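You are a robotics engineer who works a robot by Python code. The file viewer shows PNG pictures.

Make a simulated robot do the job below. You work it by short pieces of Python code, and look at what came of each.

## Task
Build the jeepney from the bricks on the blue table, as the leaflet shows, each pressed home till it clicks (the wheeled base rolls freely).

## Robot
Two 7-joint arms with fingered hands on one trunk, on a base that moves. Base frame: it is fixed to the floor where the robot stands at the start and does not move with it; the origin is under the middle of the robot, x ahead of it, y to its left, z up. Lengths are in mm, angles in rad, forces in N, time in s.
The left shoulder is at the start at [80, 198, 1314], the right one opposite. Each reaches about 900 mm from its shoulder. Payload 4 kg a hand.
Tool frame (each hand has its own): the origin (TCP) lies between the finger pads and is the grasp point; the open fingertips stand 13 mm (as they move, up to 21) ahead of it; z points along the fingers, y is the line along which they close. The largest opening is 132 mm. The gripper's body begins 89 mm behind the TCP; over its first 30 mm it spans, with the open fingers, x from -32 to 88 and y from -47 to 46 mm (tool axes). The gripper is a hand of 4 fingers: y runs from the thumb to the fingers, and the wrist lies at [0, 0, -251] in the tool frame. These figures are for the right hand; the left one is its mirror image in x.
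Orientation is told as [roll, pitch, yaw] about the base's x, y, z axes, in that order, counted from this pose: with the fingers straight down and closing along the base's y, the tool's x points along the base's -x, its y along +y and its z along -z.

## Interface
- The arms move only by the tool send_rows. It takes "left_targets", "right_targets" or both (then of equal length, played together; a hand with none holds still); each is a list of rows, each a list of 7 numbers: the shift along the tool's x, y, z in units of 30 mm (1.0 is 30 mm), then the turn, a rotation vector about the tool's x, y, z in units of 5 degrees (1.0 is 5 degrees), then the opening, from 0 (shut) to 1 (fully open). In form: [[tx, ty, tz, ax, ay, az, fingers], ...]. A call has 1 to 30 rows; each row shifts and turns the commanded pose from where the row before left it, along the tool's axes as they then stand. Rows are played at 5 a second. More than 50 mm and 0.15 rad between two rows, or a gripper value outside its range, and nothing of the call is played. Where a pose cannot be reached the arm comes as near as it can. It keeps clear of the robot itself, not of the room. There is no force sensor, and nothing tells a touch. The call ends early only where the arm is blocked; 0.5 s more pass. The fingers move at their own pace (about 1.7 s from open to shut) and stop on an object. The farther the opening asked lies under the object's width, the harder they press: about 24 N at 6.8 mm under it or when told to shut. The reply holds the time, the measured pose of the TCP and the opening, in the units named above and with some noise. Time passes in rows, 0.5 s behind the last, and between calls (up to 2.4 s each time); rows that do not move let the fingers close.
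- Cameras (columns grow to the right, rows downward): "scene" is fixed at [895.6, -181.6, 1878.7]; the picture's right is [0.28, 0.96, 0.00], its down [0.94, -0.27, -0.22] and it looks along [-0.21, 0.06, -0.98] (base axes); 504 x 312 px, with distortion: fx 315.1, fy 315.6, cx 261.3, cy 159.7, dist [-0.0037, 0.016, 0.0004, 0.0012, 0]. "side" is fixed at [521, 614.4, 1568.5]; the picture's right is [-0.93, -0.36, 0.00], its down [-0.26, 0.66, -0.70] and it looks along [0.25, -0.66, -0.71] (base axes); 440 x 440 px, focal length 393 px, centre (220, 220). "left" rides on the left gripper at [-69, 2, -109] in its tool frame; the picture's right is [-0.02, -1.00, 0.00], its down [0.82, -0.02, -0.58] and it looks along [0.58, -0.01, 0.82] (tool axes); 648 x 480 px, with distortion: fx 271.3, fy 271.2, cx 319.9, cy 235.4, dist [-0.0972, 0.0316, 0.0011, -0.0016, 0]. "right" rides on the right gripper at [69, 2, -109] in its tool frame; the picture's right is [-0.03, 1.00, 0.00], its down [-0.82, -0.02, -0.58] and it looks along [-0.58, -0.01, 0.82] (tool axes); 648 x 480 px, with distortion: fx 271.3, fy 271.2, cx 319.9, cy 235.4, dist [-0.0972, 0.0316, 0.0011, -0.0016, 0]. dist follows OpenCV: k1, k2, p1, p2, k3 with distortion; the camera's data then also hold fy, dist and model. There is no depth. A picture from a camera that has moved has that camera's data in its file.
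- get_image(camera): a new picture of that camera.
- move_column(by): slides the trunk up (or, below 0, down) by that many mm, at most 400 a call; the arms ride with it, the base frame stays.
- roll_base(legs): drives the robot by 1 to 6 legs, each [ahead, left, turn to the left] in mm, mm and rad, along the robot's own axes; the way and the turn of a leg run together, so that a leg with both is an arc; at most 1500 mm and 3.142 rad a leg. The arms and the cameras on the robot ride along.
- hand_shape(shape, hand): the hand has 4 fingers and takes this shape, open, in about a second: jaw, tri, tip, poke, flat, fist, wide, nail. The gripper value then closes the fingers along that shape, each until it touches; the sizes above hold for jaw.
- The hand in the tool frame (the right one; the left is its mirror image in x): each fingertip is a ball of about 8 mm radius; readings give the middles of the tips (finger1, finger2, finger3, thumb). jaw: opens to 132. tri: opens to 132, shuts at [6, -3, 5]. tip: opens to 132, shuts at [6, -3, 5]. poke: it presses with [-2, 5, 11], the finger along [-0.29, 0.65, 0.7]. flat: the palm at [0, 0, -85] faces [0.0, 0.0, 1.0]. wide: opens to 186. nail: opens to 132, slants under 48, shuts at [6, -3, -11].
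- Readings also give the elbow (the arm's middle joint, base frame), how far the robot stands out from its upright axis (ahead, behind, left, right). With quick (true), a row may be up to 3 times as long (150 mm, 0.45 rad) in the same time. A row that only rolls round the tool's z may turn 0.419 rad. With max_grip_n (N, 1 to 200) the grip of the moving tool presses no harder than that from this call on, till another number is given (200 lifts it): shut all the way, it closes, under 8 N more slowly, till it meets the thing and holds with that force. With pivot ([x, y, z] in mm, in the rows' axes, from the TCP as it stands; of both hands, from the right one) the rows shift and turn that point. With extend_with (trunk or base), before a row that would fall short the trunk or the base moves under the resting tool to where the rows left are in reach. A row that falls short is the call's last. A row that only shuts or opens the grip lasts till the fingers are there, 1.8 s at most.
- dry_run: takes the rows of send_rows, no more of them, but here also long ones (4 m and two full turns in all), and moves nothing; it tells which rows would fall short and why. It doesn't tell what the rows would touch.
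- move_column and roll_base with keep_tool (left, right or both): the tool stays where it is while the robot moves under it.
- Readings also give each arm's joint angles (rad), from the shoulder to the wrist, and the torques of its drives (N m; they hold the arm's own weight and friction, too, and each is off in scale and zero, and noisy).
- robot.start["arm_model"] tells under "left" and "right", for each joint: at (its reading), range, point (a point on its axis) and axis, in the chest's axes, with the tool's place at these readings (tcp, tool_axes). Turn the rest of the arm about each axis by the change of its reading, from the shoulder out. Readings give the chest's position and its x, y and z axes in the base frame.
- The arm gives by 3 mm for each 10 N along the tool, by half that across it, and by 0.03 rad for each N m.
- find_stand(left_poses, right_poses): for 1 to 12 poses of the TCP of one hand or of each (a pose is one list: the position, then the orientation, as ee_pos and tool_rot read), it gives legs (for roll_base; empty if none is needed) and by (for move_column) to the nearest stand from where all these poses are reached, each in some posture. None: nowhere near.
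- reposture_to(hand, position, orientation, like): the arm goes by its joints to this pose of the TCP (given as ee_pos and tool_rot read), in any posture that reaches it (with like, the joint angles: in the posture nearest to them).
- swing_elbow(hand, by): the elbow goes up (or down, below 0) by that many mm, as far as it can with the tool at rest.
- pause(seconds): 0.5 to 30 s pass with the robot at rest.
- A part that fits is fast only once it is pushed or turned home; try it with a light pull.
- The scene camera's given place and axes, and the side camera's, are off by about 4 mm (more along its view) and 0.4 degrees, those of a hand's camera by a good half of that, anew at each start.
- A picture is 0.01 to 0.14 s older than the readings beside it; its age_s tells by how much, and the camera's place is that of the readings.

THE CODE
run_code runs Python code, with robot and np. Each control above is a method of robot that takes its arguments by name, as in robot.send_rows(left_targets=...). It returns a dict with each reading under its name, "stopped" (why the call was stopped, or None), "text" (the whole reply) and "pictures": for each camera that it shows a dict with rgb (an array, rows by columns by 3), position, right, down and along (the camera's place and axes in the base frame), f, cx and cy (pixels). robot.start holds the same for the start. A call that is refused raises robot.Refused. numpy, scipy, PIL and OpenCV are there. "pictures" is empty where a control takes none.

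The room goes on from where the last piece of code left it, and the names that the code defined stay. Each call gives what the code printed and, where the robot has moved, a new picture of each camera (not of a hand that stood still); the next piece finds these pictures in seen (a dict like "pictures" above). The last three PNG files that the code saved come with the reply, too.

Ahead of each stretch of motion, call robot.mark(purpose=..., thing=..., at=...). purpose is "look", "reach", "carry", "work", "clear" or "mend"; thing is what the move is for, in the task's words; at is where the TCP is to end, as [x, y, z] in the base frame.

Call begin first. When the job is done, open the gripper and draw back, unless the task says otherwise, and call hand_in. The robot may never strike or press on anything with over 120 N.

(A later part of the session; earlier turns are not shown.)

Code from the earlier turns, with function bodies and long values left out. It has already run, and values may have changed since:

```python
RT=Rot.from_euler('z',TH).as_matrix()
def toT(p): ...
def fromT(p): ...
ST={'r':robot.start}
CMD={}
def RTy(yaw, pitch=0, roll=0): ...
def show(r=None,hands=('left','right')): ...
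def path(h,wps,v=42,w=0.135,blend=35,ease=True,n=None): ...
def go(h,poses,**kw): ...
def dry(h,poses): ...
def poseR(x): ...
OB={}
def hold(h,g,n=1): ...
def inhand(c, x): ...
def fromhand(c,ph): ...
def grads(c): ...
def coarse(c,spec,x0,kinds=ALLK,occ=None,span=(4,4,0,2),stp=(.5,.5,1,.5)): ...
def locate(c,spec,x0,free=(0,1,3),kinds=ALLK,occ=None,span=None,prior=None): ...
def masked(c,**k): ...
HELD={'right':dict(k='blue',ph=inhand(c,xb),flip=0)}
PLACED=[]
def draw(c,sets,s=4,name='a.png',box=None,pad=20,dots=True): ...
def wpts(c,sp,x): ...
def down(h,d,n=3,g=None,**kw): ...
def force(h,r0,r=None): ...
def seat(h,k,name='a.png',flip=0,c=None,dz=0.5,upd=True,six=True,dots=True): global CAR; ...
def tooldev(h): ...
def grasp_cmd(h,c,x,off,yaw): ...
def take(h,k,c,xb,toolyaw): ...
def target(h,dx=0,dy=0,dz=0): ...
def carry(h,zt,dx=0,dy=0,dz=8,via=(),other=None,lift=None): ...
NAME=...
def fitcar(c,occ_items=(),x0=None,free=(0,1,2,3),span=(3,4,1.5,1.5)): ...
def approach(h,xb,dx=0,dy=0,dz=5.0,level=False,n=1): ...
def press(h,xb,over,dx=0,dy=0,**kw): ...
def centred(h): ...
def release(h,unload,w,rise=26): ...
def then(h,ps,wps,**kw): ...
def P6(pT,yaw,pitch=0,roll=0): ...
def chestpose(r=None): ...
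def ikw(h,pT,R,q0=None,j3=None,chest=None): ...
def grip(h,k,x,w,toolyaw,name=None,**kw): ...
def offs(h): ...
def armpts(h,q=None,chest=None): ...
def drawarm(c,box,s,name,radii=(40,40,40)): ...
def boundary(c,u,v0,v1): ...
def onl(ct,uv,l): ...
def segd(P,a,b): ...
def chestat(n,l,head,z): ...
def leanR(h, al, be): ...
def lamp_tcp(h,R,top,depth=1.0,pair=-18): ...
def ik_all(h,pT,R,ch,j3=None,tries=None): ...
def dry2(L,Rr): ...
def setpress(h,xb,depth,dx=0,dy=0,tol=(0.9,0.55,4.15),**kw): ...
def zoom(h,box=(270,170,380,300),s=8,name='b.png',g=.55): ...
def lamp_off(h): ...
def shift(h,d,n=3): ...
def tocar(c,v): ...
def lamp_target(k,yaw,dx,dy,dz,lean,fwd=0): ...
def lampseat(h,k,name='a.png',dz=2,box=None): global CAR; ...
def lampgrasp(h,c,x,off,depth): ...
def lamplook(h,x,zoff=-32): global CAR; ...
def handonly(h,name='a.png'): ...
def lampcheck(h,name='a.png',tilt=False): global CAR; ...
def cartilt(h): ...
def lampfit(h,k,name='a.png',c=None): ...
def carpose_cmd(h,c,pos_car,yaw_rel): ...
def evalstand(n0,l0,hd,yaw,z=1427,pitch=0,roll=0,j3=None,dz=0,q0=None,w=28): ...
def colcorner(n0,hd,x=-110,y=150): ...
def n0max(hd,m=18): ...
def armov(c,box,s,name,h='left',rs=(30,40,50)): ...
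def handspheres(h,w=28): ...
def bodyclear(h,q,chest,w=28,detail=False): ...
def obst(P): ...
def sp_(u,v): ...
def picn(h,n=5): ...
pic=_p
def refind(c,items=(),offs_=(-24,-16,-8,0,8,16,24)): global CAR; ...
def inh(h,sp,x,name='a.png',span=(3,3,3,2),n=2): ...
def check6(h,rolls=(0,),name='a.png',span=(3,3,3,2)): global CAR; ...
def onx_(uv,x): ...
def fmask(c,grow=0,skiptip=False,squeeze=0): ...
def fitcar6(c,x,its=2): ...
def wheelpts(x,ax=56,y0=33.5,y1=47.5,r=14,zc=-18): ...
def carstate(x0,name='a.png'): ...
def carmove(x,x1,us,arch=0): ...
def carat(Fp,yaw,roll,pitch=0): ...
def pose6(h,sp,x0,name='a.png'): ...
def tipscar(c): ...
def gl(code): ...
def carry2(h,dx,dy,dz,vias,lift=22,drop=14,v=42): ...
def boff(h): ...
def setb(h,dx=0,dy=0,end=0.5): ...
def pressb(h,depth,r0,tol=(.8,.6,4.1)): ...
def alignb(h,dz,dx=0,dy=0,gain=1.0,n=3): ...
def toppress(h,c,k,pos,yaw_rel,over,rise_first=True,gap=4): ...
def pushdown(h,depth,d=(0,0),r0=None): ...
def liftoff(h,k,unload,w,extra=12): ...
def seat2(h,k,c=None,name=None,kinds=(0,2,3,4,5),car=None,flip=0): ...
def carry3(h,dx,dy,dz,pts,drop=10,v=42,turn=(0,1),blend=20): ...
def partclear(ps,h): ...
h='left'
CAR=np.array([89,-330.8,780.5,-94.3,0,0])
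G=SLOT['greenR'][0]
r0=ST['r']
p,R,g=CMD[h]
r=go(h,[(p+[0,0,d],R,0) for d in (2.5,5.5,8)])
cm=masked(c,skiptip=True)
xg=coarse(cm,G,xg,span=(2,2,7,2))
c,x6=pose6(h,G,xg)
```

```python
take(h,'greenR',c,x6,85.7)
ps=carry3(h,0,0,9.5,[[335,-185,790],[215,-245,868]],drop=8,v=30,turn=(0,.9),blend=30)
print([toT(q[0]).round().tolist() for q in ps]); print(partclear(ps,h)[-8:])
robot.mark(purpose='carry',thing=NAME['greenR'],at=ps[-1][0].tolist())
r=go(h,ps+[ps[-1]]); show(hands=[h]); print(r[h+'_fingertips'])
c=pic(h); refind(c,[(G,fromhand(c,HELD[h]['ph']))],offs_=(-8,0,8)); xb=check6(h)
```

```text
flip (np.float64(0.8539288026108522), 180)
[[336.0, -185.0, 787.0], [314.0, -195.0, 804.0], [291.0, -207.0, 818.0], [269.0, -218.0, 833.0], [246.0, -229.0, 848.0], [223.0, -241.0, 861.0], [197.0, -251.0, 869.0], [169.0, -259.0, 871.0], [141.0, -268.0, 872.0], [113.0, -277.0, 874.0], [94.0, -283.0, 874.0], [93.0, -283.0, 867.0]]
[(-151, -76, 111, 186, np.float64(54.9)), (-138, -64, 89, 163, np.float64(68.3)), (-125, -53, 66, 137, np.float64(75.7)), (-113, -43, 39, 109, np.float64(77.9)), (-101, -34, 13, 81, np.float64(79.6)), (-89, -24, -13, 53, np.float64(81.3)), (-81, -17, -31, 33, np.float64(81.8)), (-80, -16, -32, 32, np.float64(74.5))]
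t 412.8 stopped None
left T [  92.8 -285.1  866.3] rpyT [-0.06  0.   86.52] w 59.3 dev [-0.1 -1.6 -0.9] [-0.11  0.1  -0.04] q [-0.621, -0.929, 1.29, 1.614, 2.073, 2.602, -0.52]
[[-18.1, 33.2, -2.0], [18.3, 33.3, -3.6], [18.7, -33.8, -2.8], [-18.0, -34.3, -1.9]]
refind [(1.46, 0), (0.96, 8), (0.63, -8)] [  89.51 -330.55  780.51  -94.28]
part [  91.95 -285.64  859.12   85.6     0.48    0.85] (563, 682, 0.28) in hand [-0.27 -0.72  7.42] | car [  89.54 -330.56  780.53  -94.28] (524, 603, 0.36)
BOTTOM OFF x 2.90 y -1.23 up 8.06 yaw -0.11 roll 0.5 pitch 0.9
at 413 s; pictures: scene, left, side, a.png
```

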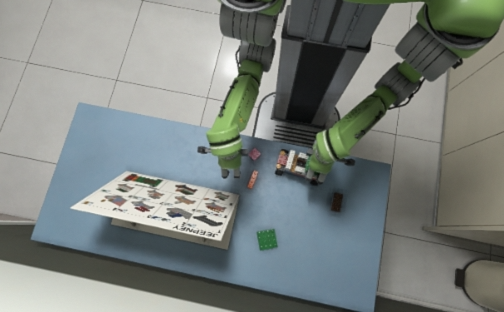

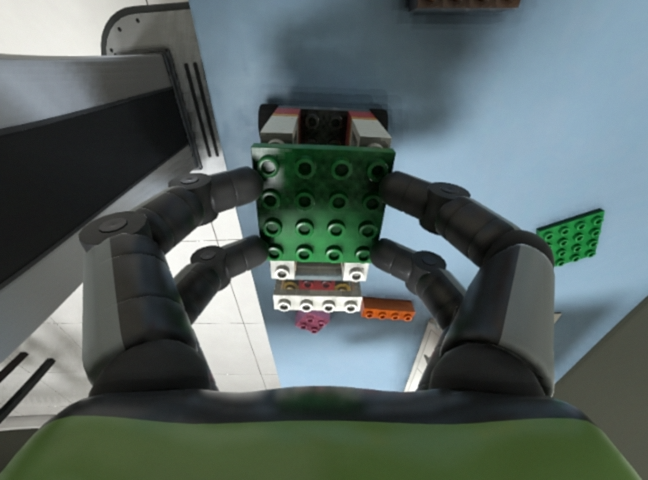

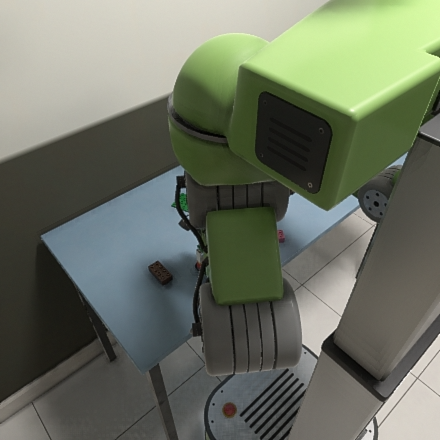

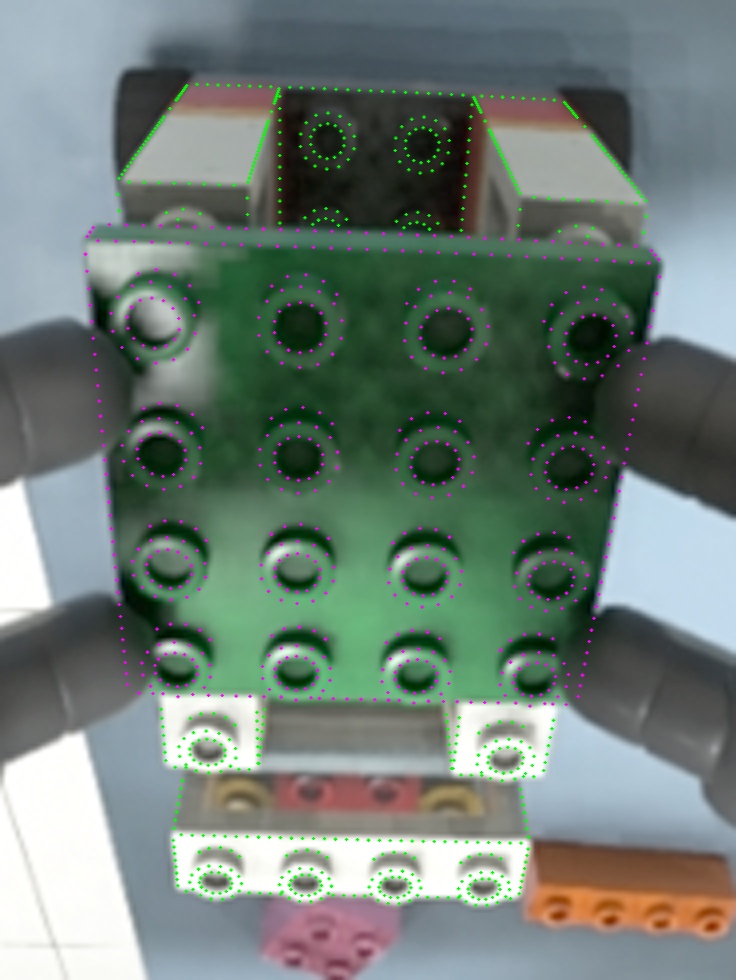

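```python
r=alignb(h,5.8,dx=0.3,dy=0,n=3); xb=check6(h); show(hands=[h]); print(r[h+'_fingertips'])
```

```text
part [  94.07 -282.87  856.95   86.03   -0.19   -0.13] (561, 682, 0.27) in hand [-0.27 -0.73  7.45] | car [  90.3  -330.89  781.51  -94.27] (567, 646, 0.38)
BOTTOM OFF x -0.27 y 0.08 up 4.99 yaw 0.30 roll -0.2 pitch -0.1
t 413.7 stopped None
left T [  92.8 -281.7  864.1] rpyT [-0.69 -1.09 86.97] w 59.3 dev [-1.4 -0.5 -0.8] [-0.05 -0.21  0.3 ] q [-0.63, -0.923, 1.276, 1.618, 2.061, 2.59, -0.501]
[[-18.1, 33.2, -2.0], [18.3, 33.3, -3.6], [18.7, -33.8, -2.8], [-18.0, -34.3, -1.9]]
at 414 s; pictures: scene, left, side, a.png
```

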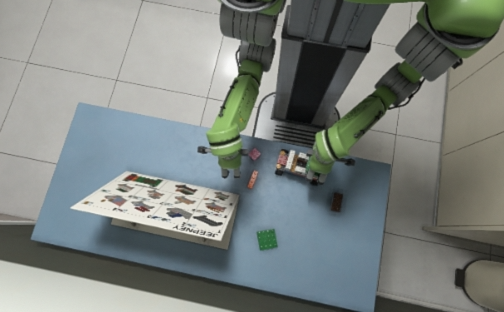

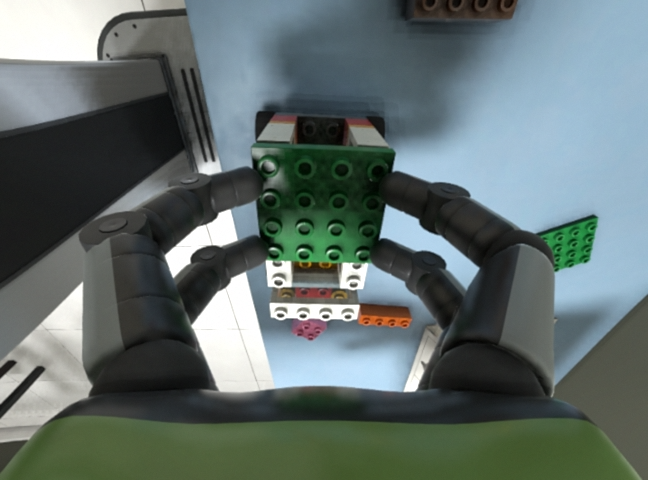

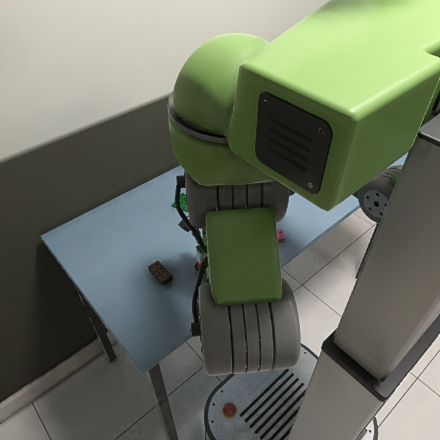

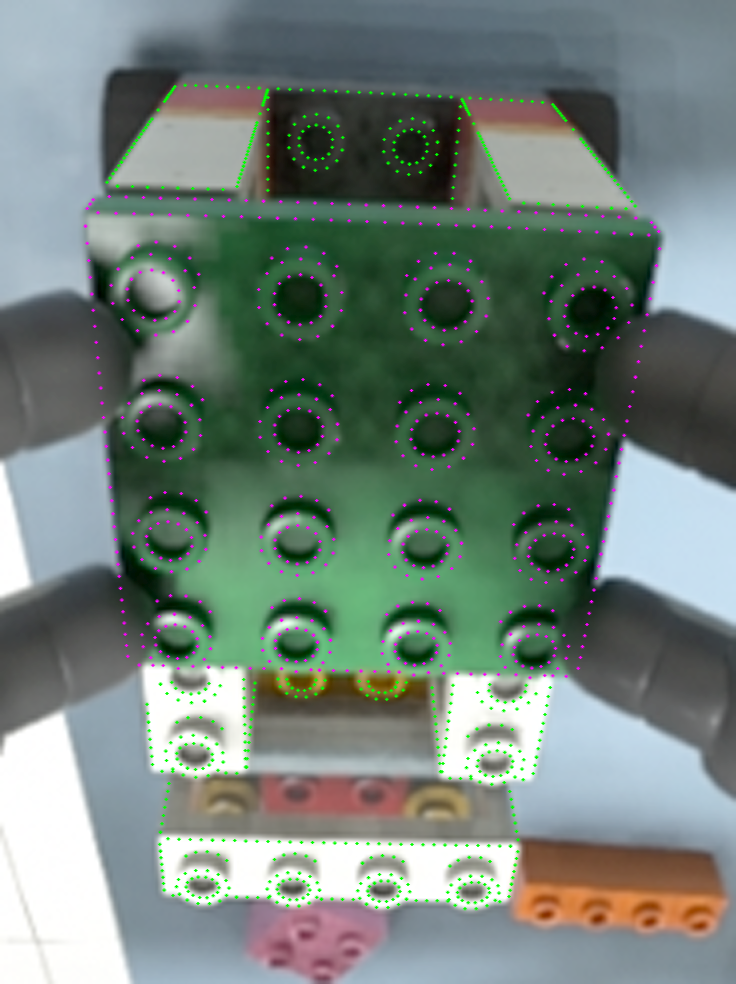

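```python
robot.mark(purpose='work',thing=NAME['greenR'],at=(CMD[h][0]-[0,0,5]).tolist())
r0=ST['r']; r=shift(h,[0.1,0,-4.5]); print('F',force(h,r0),r[h+'_fingertips']); xb=check6(h); centred(h)
```

```text
F 3.8 [[-18.2, 32.5, -3.7], [18.3, 33.3, -3.6], [18.7, -33.8, -2.8], [-17.7, -34.1, -2.6]]
part [  94.11 -282.58  853.32   85.9    -0.13   -0.42] (575, 682, 0.27) in hand [-0.29 -0.49  7.01] | car [  90.5  -329.81  780.32  -94.01] (591, 661, 0.42)
BOTTOM OFF x 0.36 y 0.07 up 2.46 yaw -0.09 roll -0.1 pitch -0.4
up if centred 3.19
at 415 s; pictures: scene, side, a.png
```

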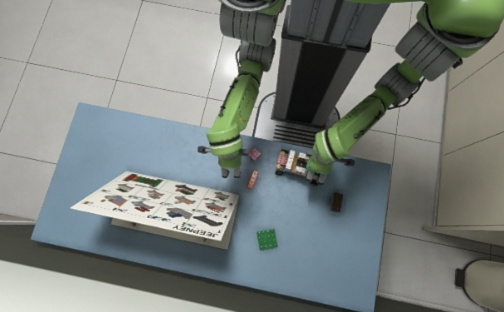

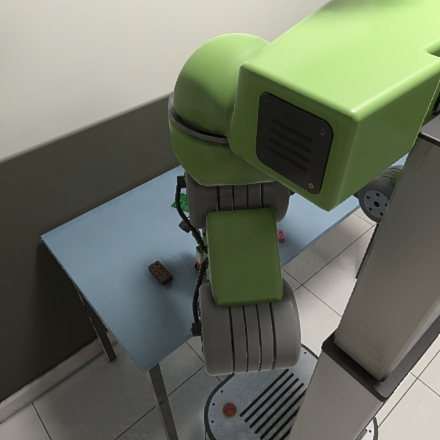

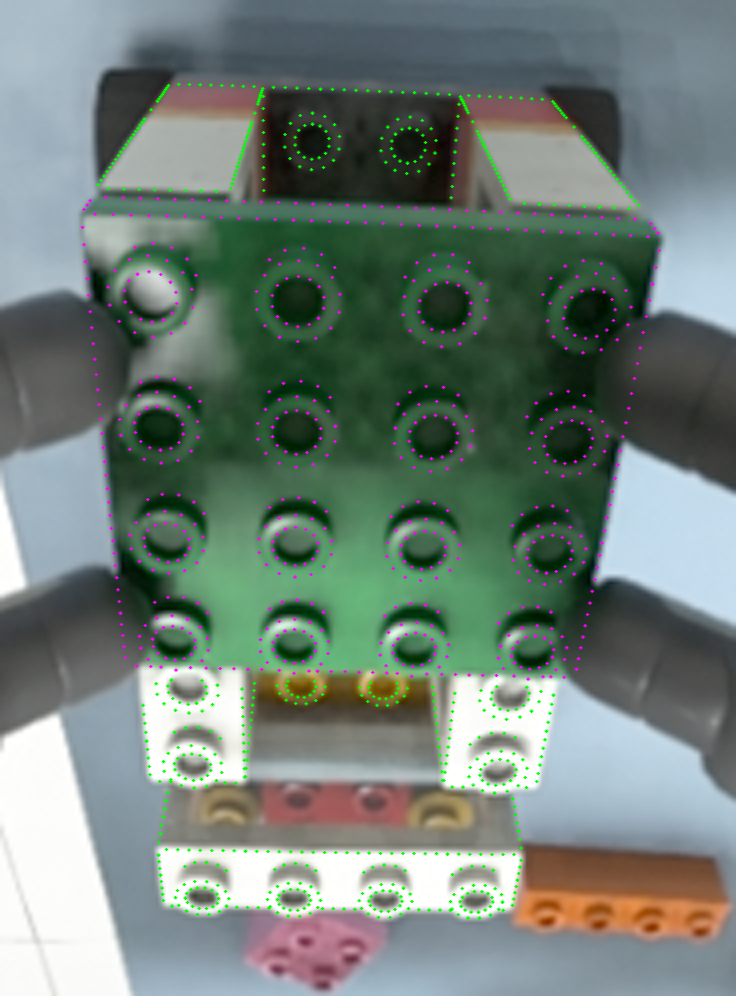

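```python
r=down(h,12,n=3,max_grip_n=16); print('F',force(h,r0),r[h+'_fingertips']); xb=check6(h,span=(3,3,6,2)); centred(h); print(tipscar(HELD[h]['c']))
```

```text
F 26.8 [[-18.2, 32.5, -3.7], [18.0, 32.9, -4.1], [18.7, -33.8, -2.8], [-17.7, -34.1, -2.6]]
part [  93.27 -285.41  850.09   85.94    0.23    0.29] (562, 682, 0.25) in hand [-0.22 -0.84  6.39] | car [  89.62 -332.78  780.59  -94.01] (616, 684, 0.4)
BOTTOM OFF x 0.51 y 0.10 up -0.91 yaw -0.05 roll 0.2 pitch 0.3
up if centred -0.07
[[-65.0, -33.6, 79.1], [-28.8, -33.6, 79.0], [-28.9, 33.1, 79.2], [-65.3, 33.0, 79.4]]
at 416 s; pictures: scene, left, side, a.png
```

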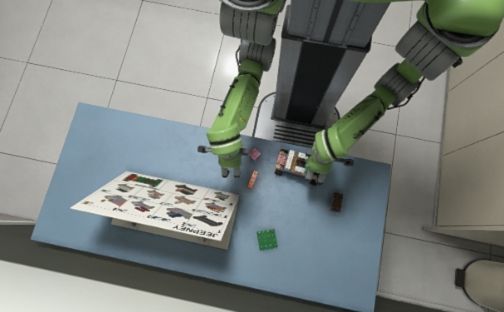

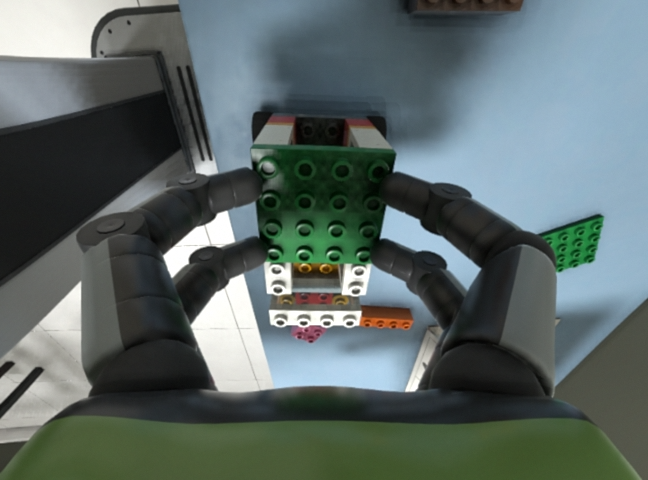

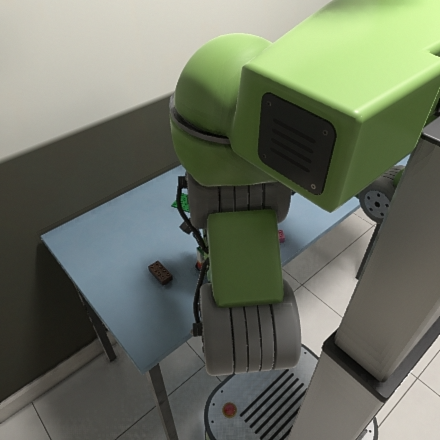

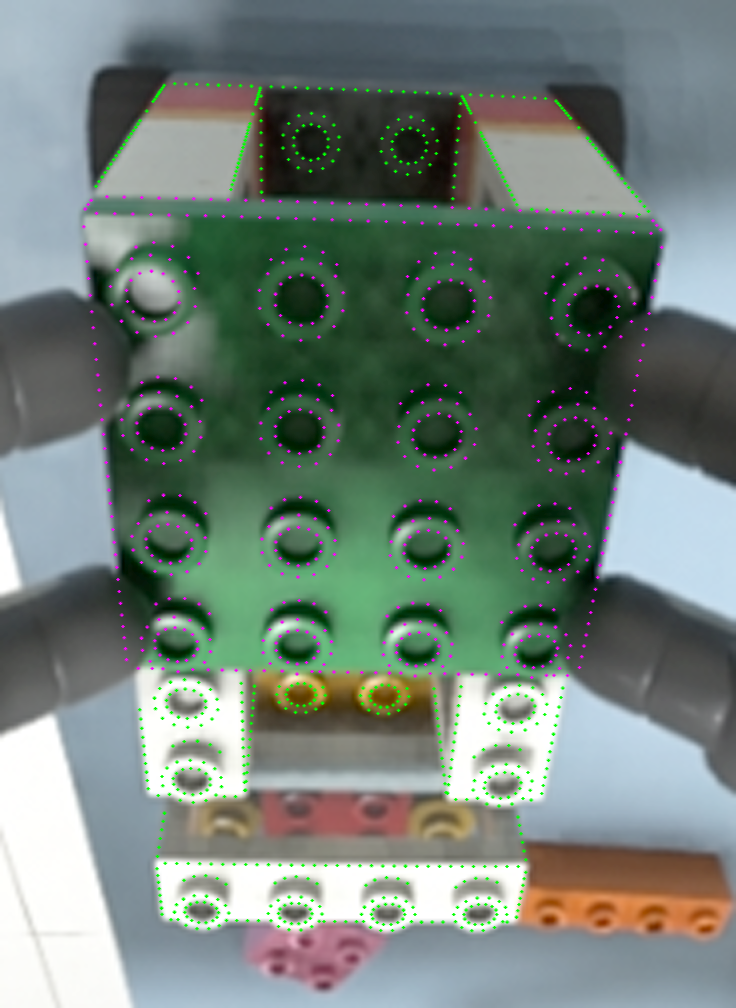

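```python
p,R,g=CMD[h]
r=go(h,[(p-[0,0,d],R,g) for d in (4.5,4.5,-3,-9,-10.5)]); print('F',force(h,r0))
robot.mark(purpose='clear',thing=NAME['greenR'],at=CMD[h][0].tolist())
r=go(h,hold(h,86/132),max_grip_n=200); print(r[h+'_gripper_width'],r[h+'_fingertips'])
PLACED.append('greenR'); c=picn(h,5); refind(c,offs_=(-12,-6,0,6,12)); x,q,E,cB=fitcar6(c,CAR); print(x,q); seat2(h,'greenR',c,name='a.png'); print(tipscar(c))
```

```text
F 1.6
87.7 [[-18.2, 51.3, 5.9], [18.8, 51.8, 6.1], [17.5, -50.8, 6.1], [-18.0, -50.8, 6.5]]
refind [(1.59, 0), (1.57, -6), (0.91, 12), (0.68, 6)] [  88.98 -330.64  780.94  -93.96]
[  88.91 -330.63  780.96  -93.97   -0.38    0.05] (1214, 1346, 0.33)
greenR up -0.18 (res 0.33) | up -0.32 roll -0.30 pitch 0.67 (577/650 res 0.27) car [  89.05 -330.43  781.56  -93.89] (596, 668, 0.36)
[[-65.1, -52.5, 70.1], [-28.1, -52.5, 69.2], [-30.7, 50.0, 71.0], [-66.2, 49.6, 71.2]]
at 418 s; pictures: scene, left, side, a.png
```

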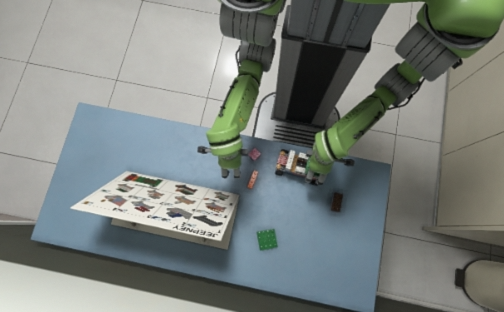

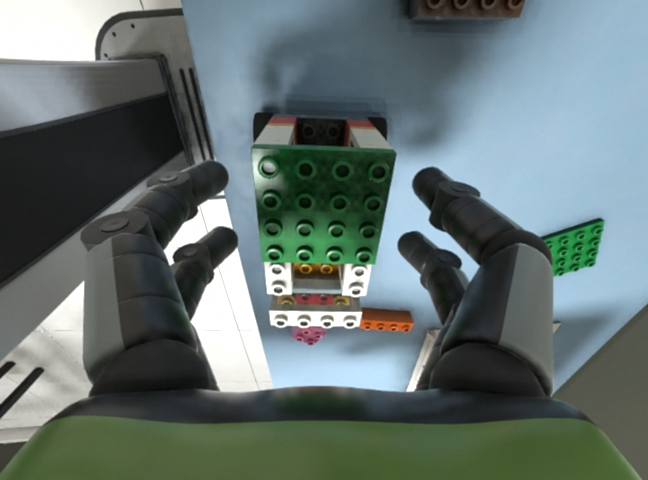

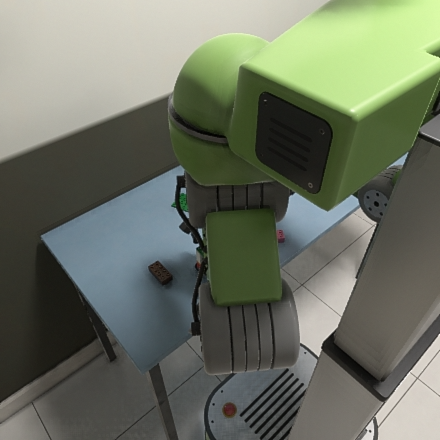

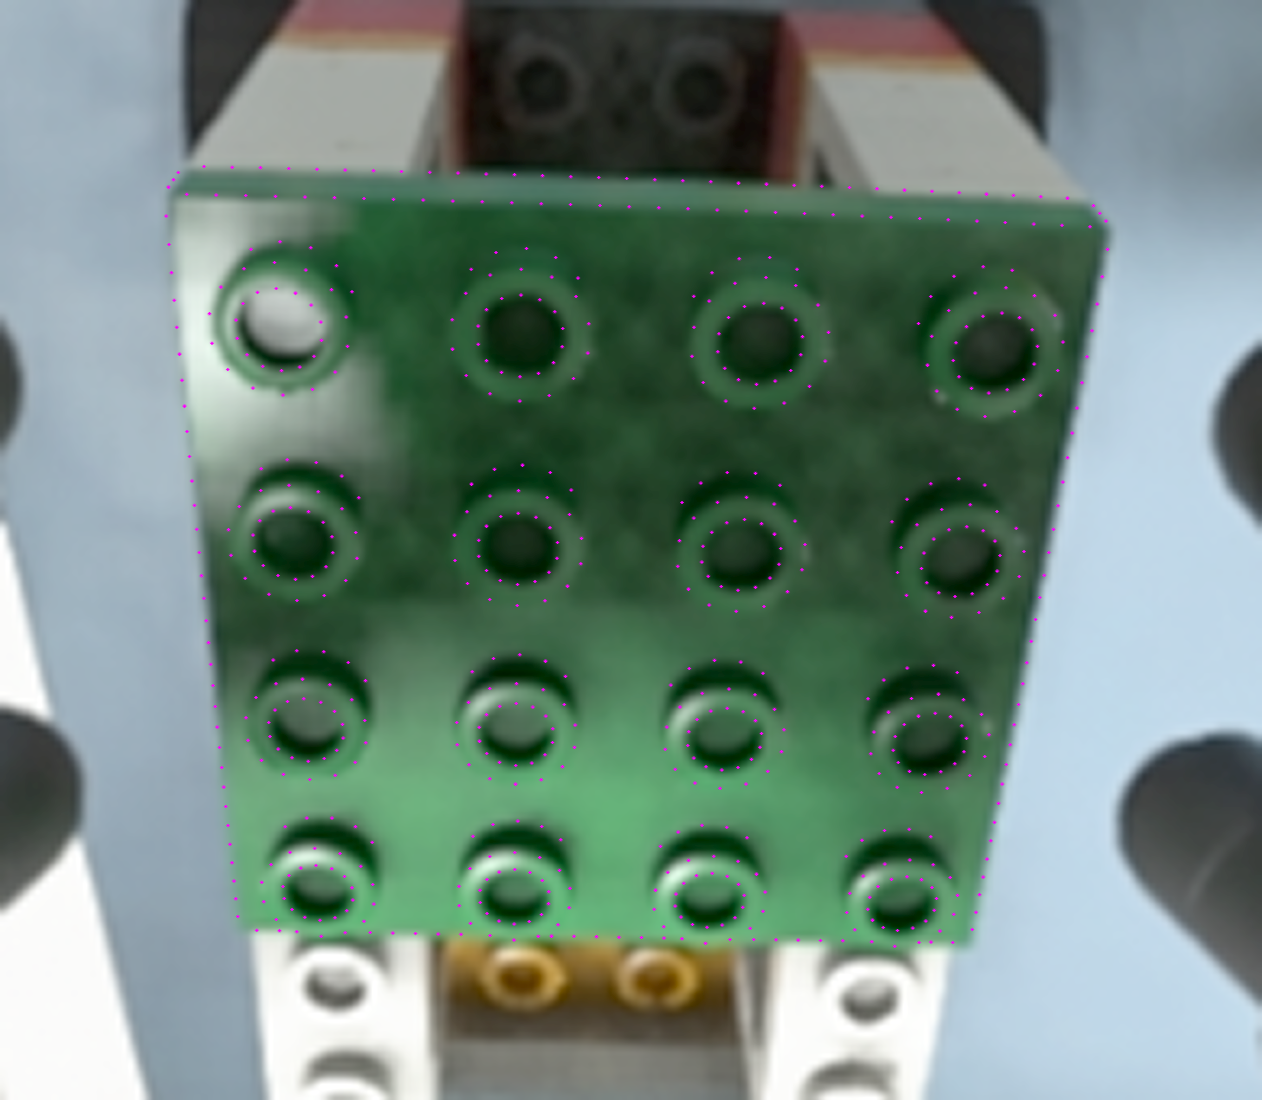

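```python
x=OB['green1'][1].copy(); x[3]+=90; a=toT(CMD[h][0]); pT=x[:3]+[0,0,26]
ps=path(h,[(fromT([a[0]+2,a[1],884]),None,84/132),(fromT([190,-325,878]),RTy(95),70/132),(fromT([pT[0]-10,pT[1]+4,812]),RTy(x[3]),58/132),(fromT(pT),RTy(x[3]),66/132)],blend=18,v=38)
print([toT(q[0]).round().tolist()+[round(q[2]*132)] for q in ps]); t=dry(h,ps); print(t[:300])
if 'every' in t:
    robot.mark(purpose='reach',thing=NAME['greenF'],at=ps[-1][0].tolist())
    r=go(h,ps+[ps[-1]]); show(hands=[h]); print(r[h+'_fingertips'])
    c=picn(h,3); cm=masked(c); x1,q=locate(cm,G,x,free=(0,1,2,3),span=(5,5,2,3)); print(x1,q,inhand(c,x1)[0])
    draw(cm,[wpts(c,G,x1)],s=6,pad=40)
```

```text
[[97.0, -282.0, 878.0, 84], [124.0, -294.0, 882.0, 80], [157.0, -310.0, 880.0, 75], [190.0, -325.0, 877.0, 70], [221.0, -337.0, 865.0, 68], [253.0, -350.0, 852.0, 65], [284.0, -362.0, 839.0, 63], [316.0, -375.0, 826.0, 61], [346.0, -387.0, 812.0, 58], [357.0, -391.0, 791.0, 63], [361.0, -393.0, 781.0, 66]]
every row is in reach
left fingertips at the last pose, as now bent (base frame): [[885.0, -154.0, 774.0], [881.0, -190.0, 774.0], [982.0, -201.0, 774.0], [986.0, -165.0, 774.0]]
t 421.0 stopped None
left T [ 359.3 -394.9  780.4] rpyT [  0.29  -0.06 112.01] w 64.7 dev [-1.3 -2.2 -0.8] [-0.05  0.29  0.01] q [-0.504, 0.499, 0.38, 0.756, 2.482, 2.0, 0.211]
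[[-18.9, 40.9, 0.8], [18.1, 41.4, 0.7], [19.1, -40.8, 1.1], [-17.6, -41.8, 1.5]]
[ 360.59 -391.84  754.84  112.09    0.      0.  ] (636, 686, 0.21) [-1.99 -2.99 25.43]
at 421 s; pictures: scene, left, side, a.png
```

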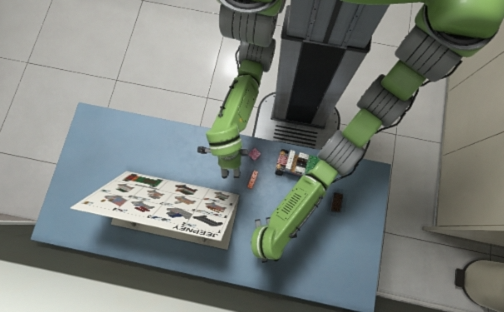

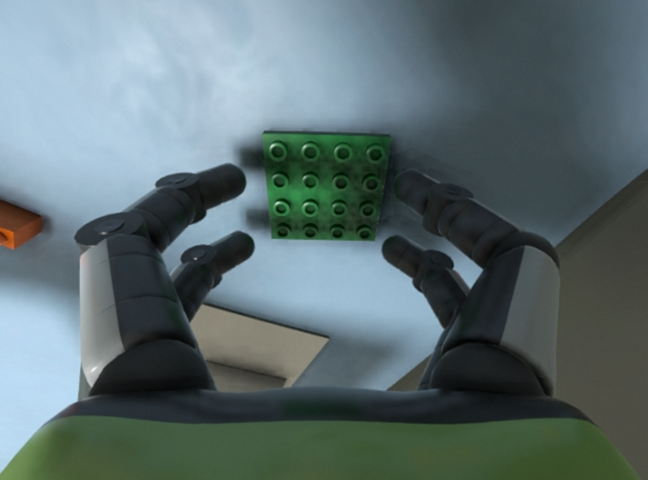

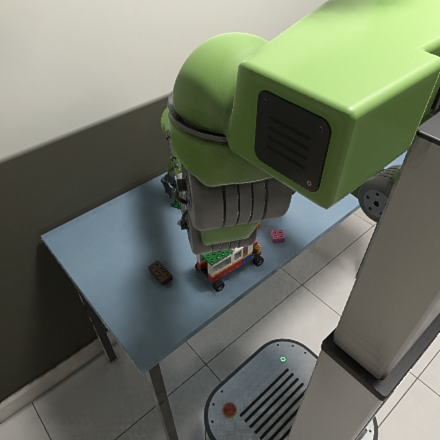

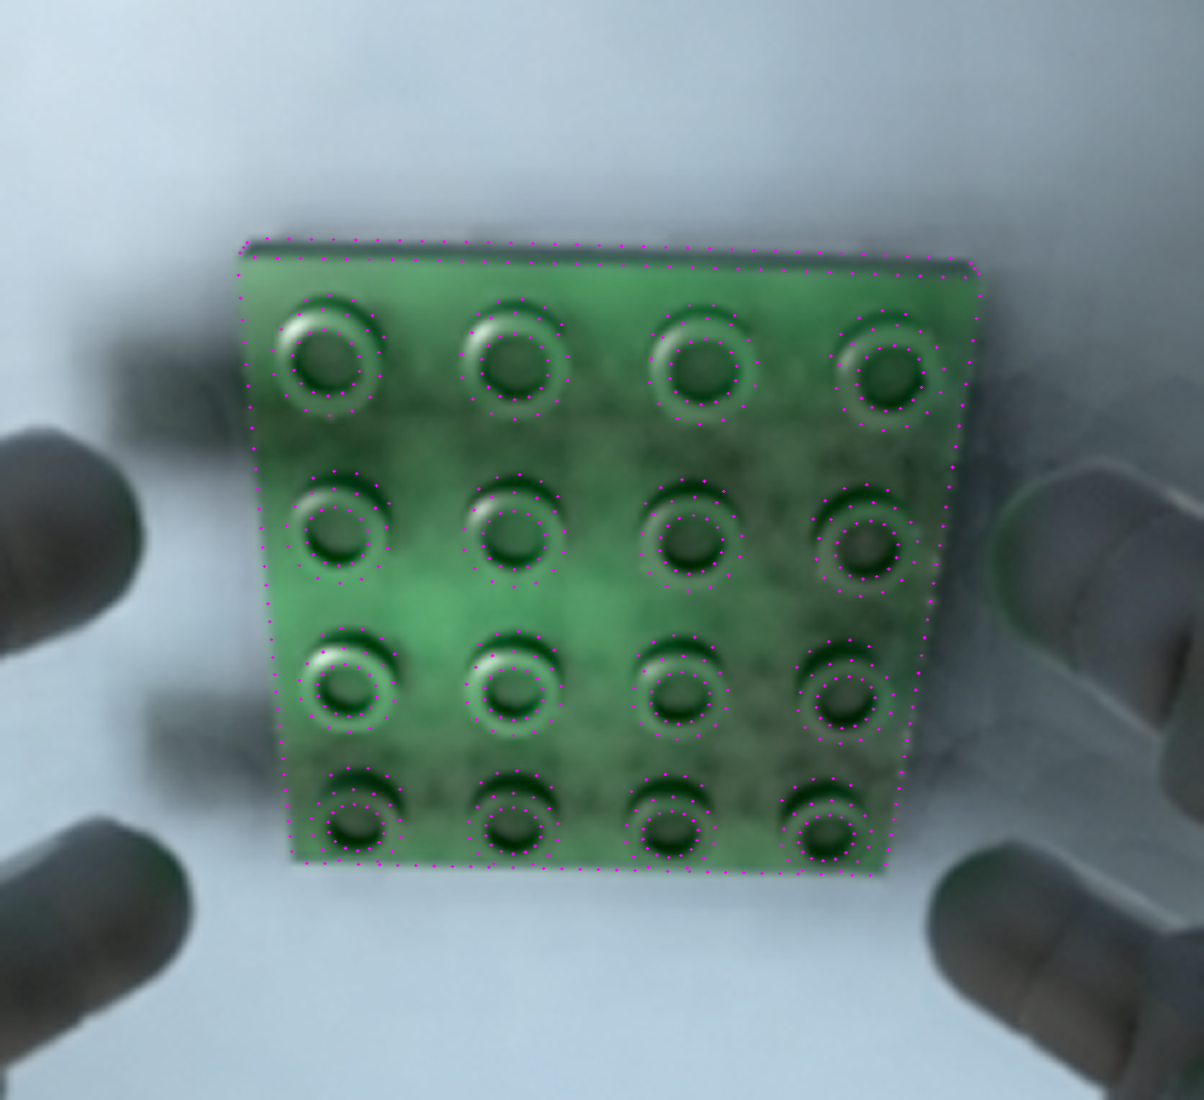

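```python
p,R=grasp_cmd(h,c,x1,(0,0,13),x1[3]); p=p+RT@np.array([-.3,-.6,0]); a,Ra,g=CMD[h]; r0=ST['r']
robot.mark(purpose='reach',thing=NAME['greenF'],at=(p-[0,0,8]).tolist())
r=go(h,[(np.r_[p[:2],a[2]-5],R,g),(p+[0,0,2],R,g),(p,R,g)],max_grip_n=8)
c,x6=pose6(h,G,x1,name=None)
p,R=grasp_cmd(h,c,x6,(0,0,3.0),x6[3]); a,Ra,g=CMD[h]
r=go(h,[(np.r_[p[:2],a[2]+(p[2]-a[2])*s],R,g) for s in (.3,.7,1)]); print('F',force(h,r0),r[h+'_gripper_width'],r[h+'_fingertips'])
c,x6=pose6(h,G,x6,name=None); ph=inhand(c,x6)[0]
tp=np.array([poseR(x6).T@(c['tcp']+c['Rt']@t-x6[:3]) for t in np.array(c['tips'])])
if tp[:,2].max()<6.3 and abs(ph[0])<1.0 and abs(ph[1])<1.5:
    p,R,g=CMD[h]
    r=go(h,[(p-[0,0,d],R,w_/132) for d,w_ in ((1.5,66),(2.7,60),(3.2,50),(3.2,0),(3.2,0),(3.2,0))]); print(r['clock'],'F',force(h,r0),r[h+'_gripper_width'],r[h+'_fingertips'])
    c,x6=pose6(h,G,x6)
```

```text
[ 361.9  -394.02  754.49  112.16   -0.28    0.02] (637, 682, 0.26) [-0.54  0.39 12.31] w 64.7
tips in part [array([18.3, 40.6, 11.5]), array([-18.7,  41. ,  11.6]), array([-19.5, -41.2,  11.3]), array([ 17.2, -42.1,  10.8])]
F 4.3 64.6 [[-18.9, 40.9, 0.8], [18.1, 41.4, 0.7], [19.1, -40.8, 1.1], [-17.6, -41.8, 1.5]]
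[ 361.96 -393.39  753.55  112.17   -0.29    0.07] (628, 682, 0.27) [0.12 0.97 5.86] w 64.6
tips in part [array([18.8, 40. ,  5.2]), array([-18.2,  40.3,   5.4]), array([-18.8, -41.9,   4.6]), array([ 17.9, -42.7,   4.1])]
424.3 F 9.4 62.7 [[-18.0, 37.5, -0.6], [17.8, 36.2, -0.5], [18.5, -37.2, 0.0], [-17.8, -36.0, -2.0]]
[ 363.32 -392.49  753.57  112.32   -0.14    0.19] (605, 682, 0.26) [-0.19 -0.05  4.66] w 62.7
tips in part [array([17.7, 37.5,  5.5]), array([-18.1,  36.2,   5.4]), array([-18.6, -37.2,   4.4]), array([ 17.7, -36. ,   6.4])]
at 424 s; pictures: scene, left, side, a.png
```

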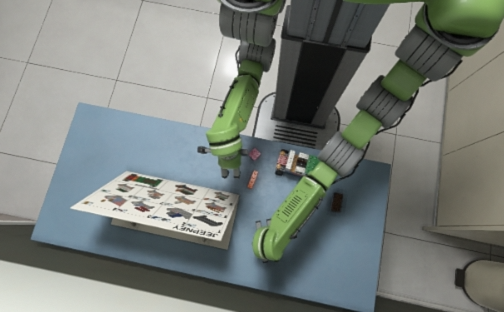

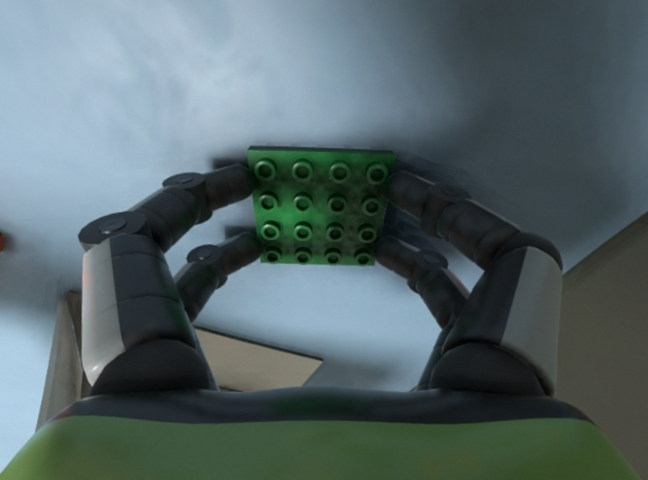

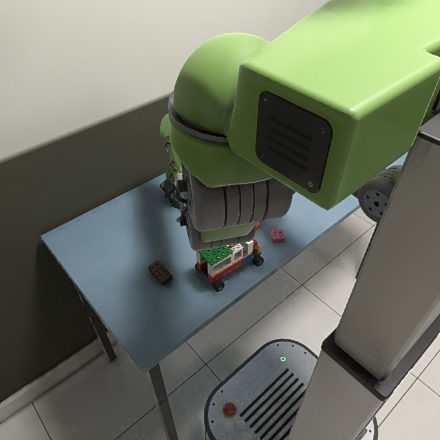

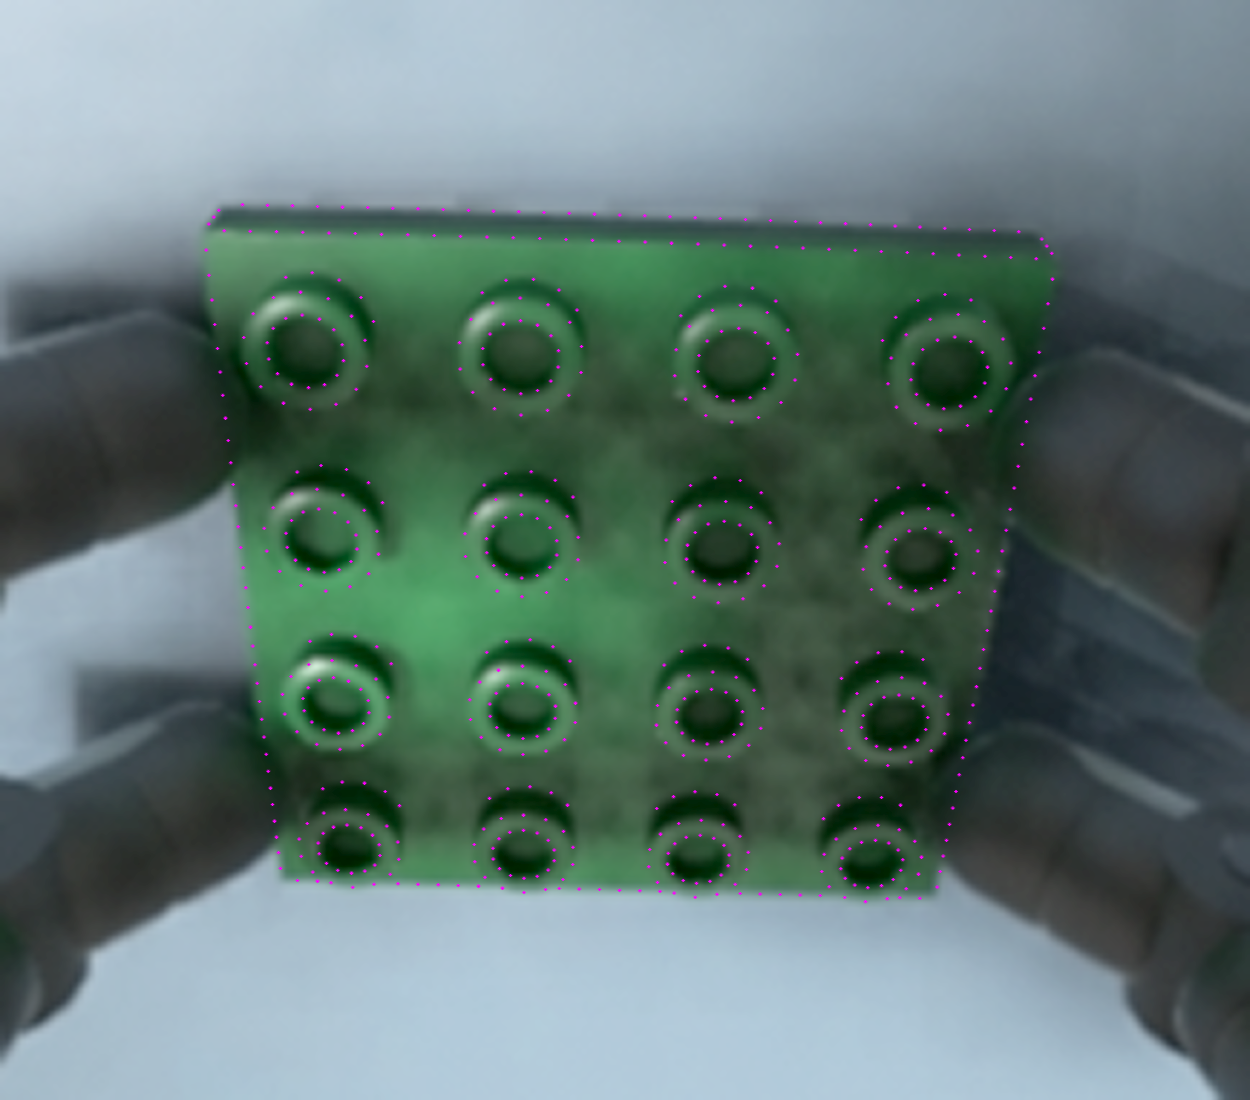

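```python
p,R,g=CMD[h]
robot.mark(purpose='carry',thing=NAME['greenF'],at=(p+[0,0,18]).tolist())
r=go(h,[(p+[0,0,d],R,0) for d in (1,2,3,3.8,4.4,5,5.8,6.8,7.8,8.8,9.8,11,13,15.5,18)]); print(r['clock'],'F',force(h,r0),r[h+'_gripper_width'],r[h+'_fingertips'])
c=picn(h,1); cm=masked(c,skiptip=True); xg=x6.copy(); xg[2]+=6; xg=coarse(cm,G,xg,span=(3,3,8,2)); c,x6=pose6(h,G,xg)
```

```text
427.6 F 0.3 59.8 [[-18.1, 31.7, -2.5], [18.0, 31.0, -2.3], [18.0, -34.3, -0.7], [-18.3, -31.9, -3.1]]
[ 361.33 -391.85  765.51  112.07    0.2     0.71] (568, 682, 0.24) [ 0.76 -1.51  7.77] w 59.8
tips in part [array([18.6, 33.3, 10.5]), array([-17.5,  32.4,   9.8]), array([-17.2, -32.9,   8.3]), array([ 19.1, -30.3,  11.1])]
at 428 s; pictures: scene, left, side, a.png
```

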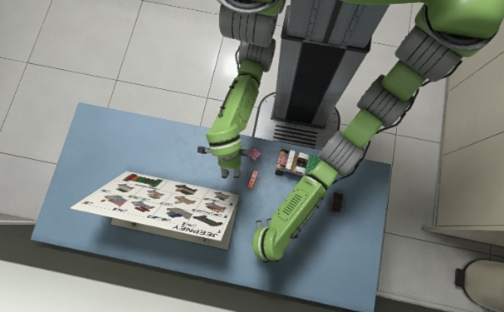

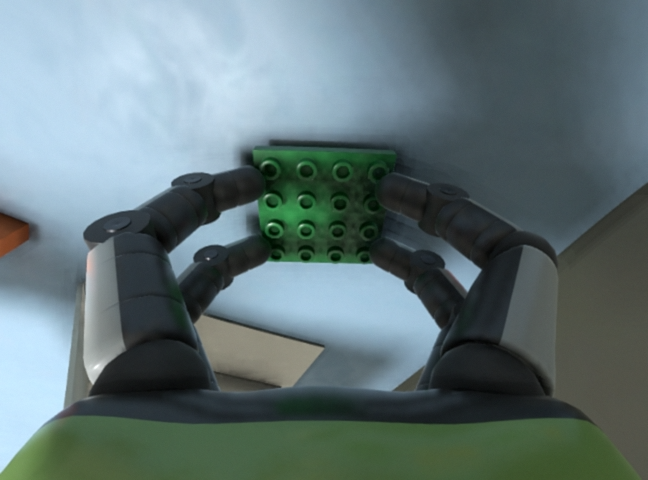

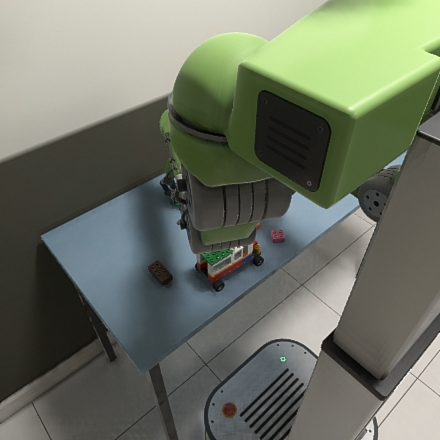

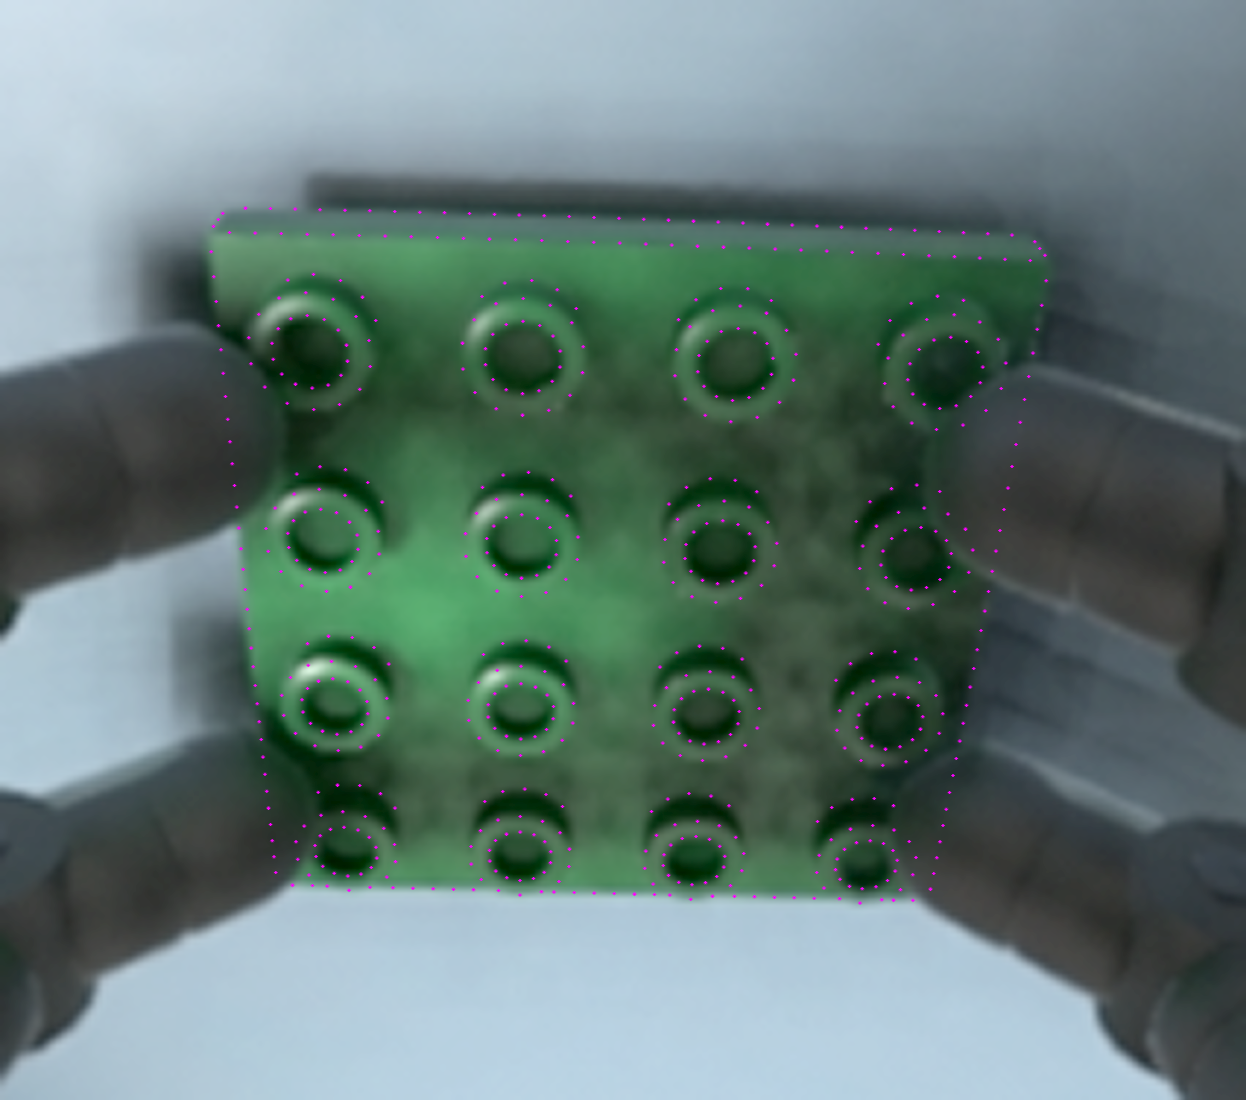

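```python
p,R,g=CMD[h]
robot.mark(purpose='mend',thing=NAME['greenF'],at=(p-[0,0,16]).tolist())
r=go(h,[(p-[0,0,5],R,0),(p-[0,0,10],R,0),(p-[0,0,10.5],R,0),(p-[0,0,10.5],R,67/132)]); print(r[h+'_gripper_width'],r[h+'_fingertips'])
xg=x6.copy(); xg[2]=754.5; xg[4:]=0; c=picn(h,2); xg=coarse(masked(c,skiptip=True),G,xg,span=(3,3,2,2)); c,x6=pose6(h,G,xg,name=None)
p,R=grasp_cmd(h,c,x6,(-1.2,0,5.2),x6[3]); a,Ra,g=CMD[h]
print(toT(a),toT(p))
```

```text
68.1 [[-17.8, 37.0, 4.9], [17.9, 37.2, 4.0], [18.1, -39.2, 5.0], [-17.4, -35.2, 0.9]]
[ 363.13 -392.79  754.89  112.1     0.02    0.03] (615, 682, 0.26) [ 0.26 -1.27  9.39] w 68.1
tips in part [array([17.9, 38.3,  4.6]), array([-17.8,  38.4,   5.5]), array([-17.7, -38. ,   4.3]), array([ 17.8, -33.9,   8.4])]
[ 361.73 -390.08  763.78] [ 363.42 -390.96  759.59]
at 429 s; pictures: scene, left, side
```

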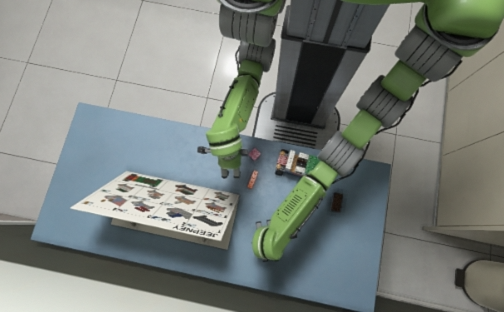

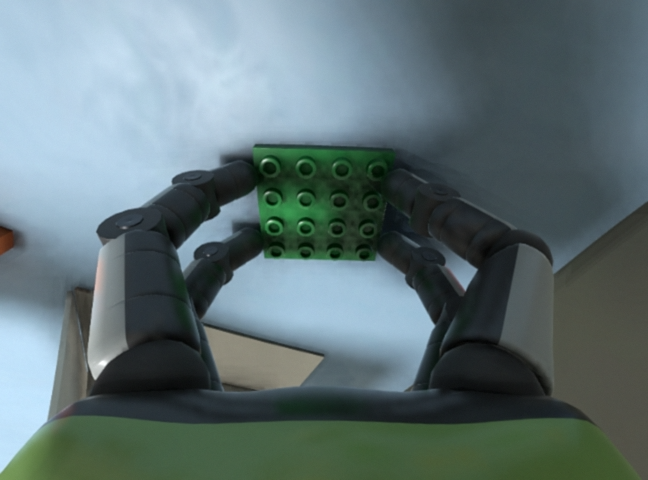

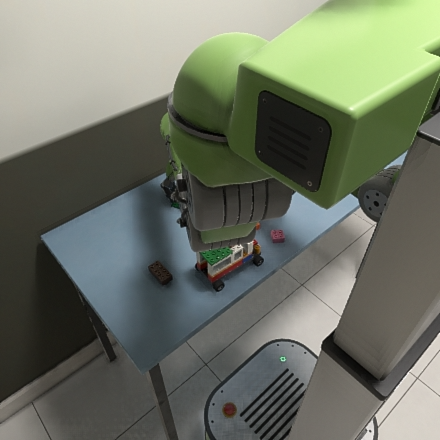

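```python
q=np.r_[p[:2],a[2]+7]
r=go(h,[(a+[0,0,4],R,70/132),(q,R,70/132),(q,R,53/132),(q,R,61/132)]); print(r[h+'_gripper_width'],r[h+'_fingertips']); r0=r
c,x6=pose6(h,G,x6,name=None)
```

```text
60.2 [[-18.3, 39.1, -1.5], [18.0, 38.9, -1.9], [17.6, -39.7, -1.8], [-18.7, -37.4, -2.7]]
[ 362.57 -392.62  755.9   111.84   -0.2    -0.01] (631, 684, 0.25) [ 0.11  0.26 14.87] w 60.2
tips in part [array([18.4, 38.9, 16.3]), array([-17.9,  38.7,  16.7]), array([-17.5, -39.9,  16.7]), array([ 18.8, -37.6,  17.6])]
at 432 s; pictures: scene, left, side
```

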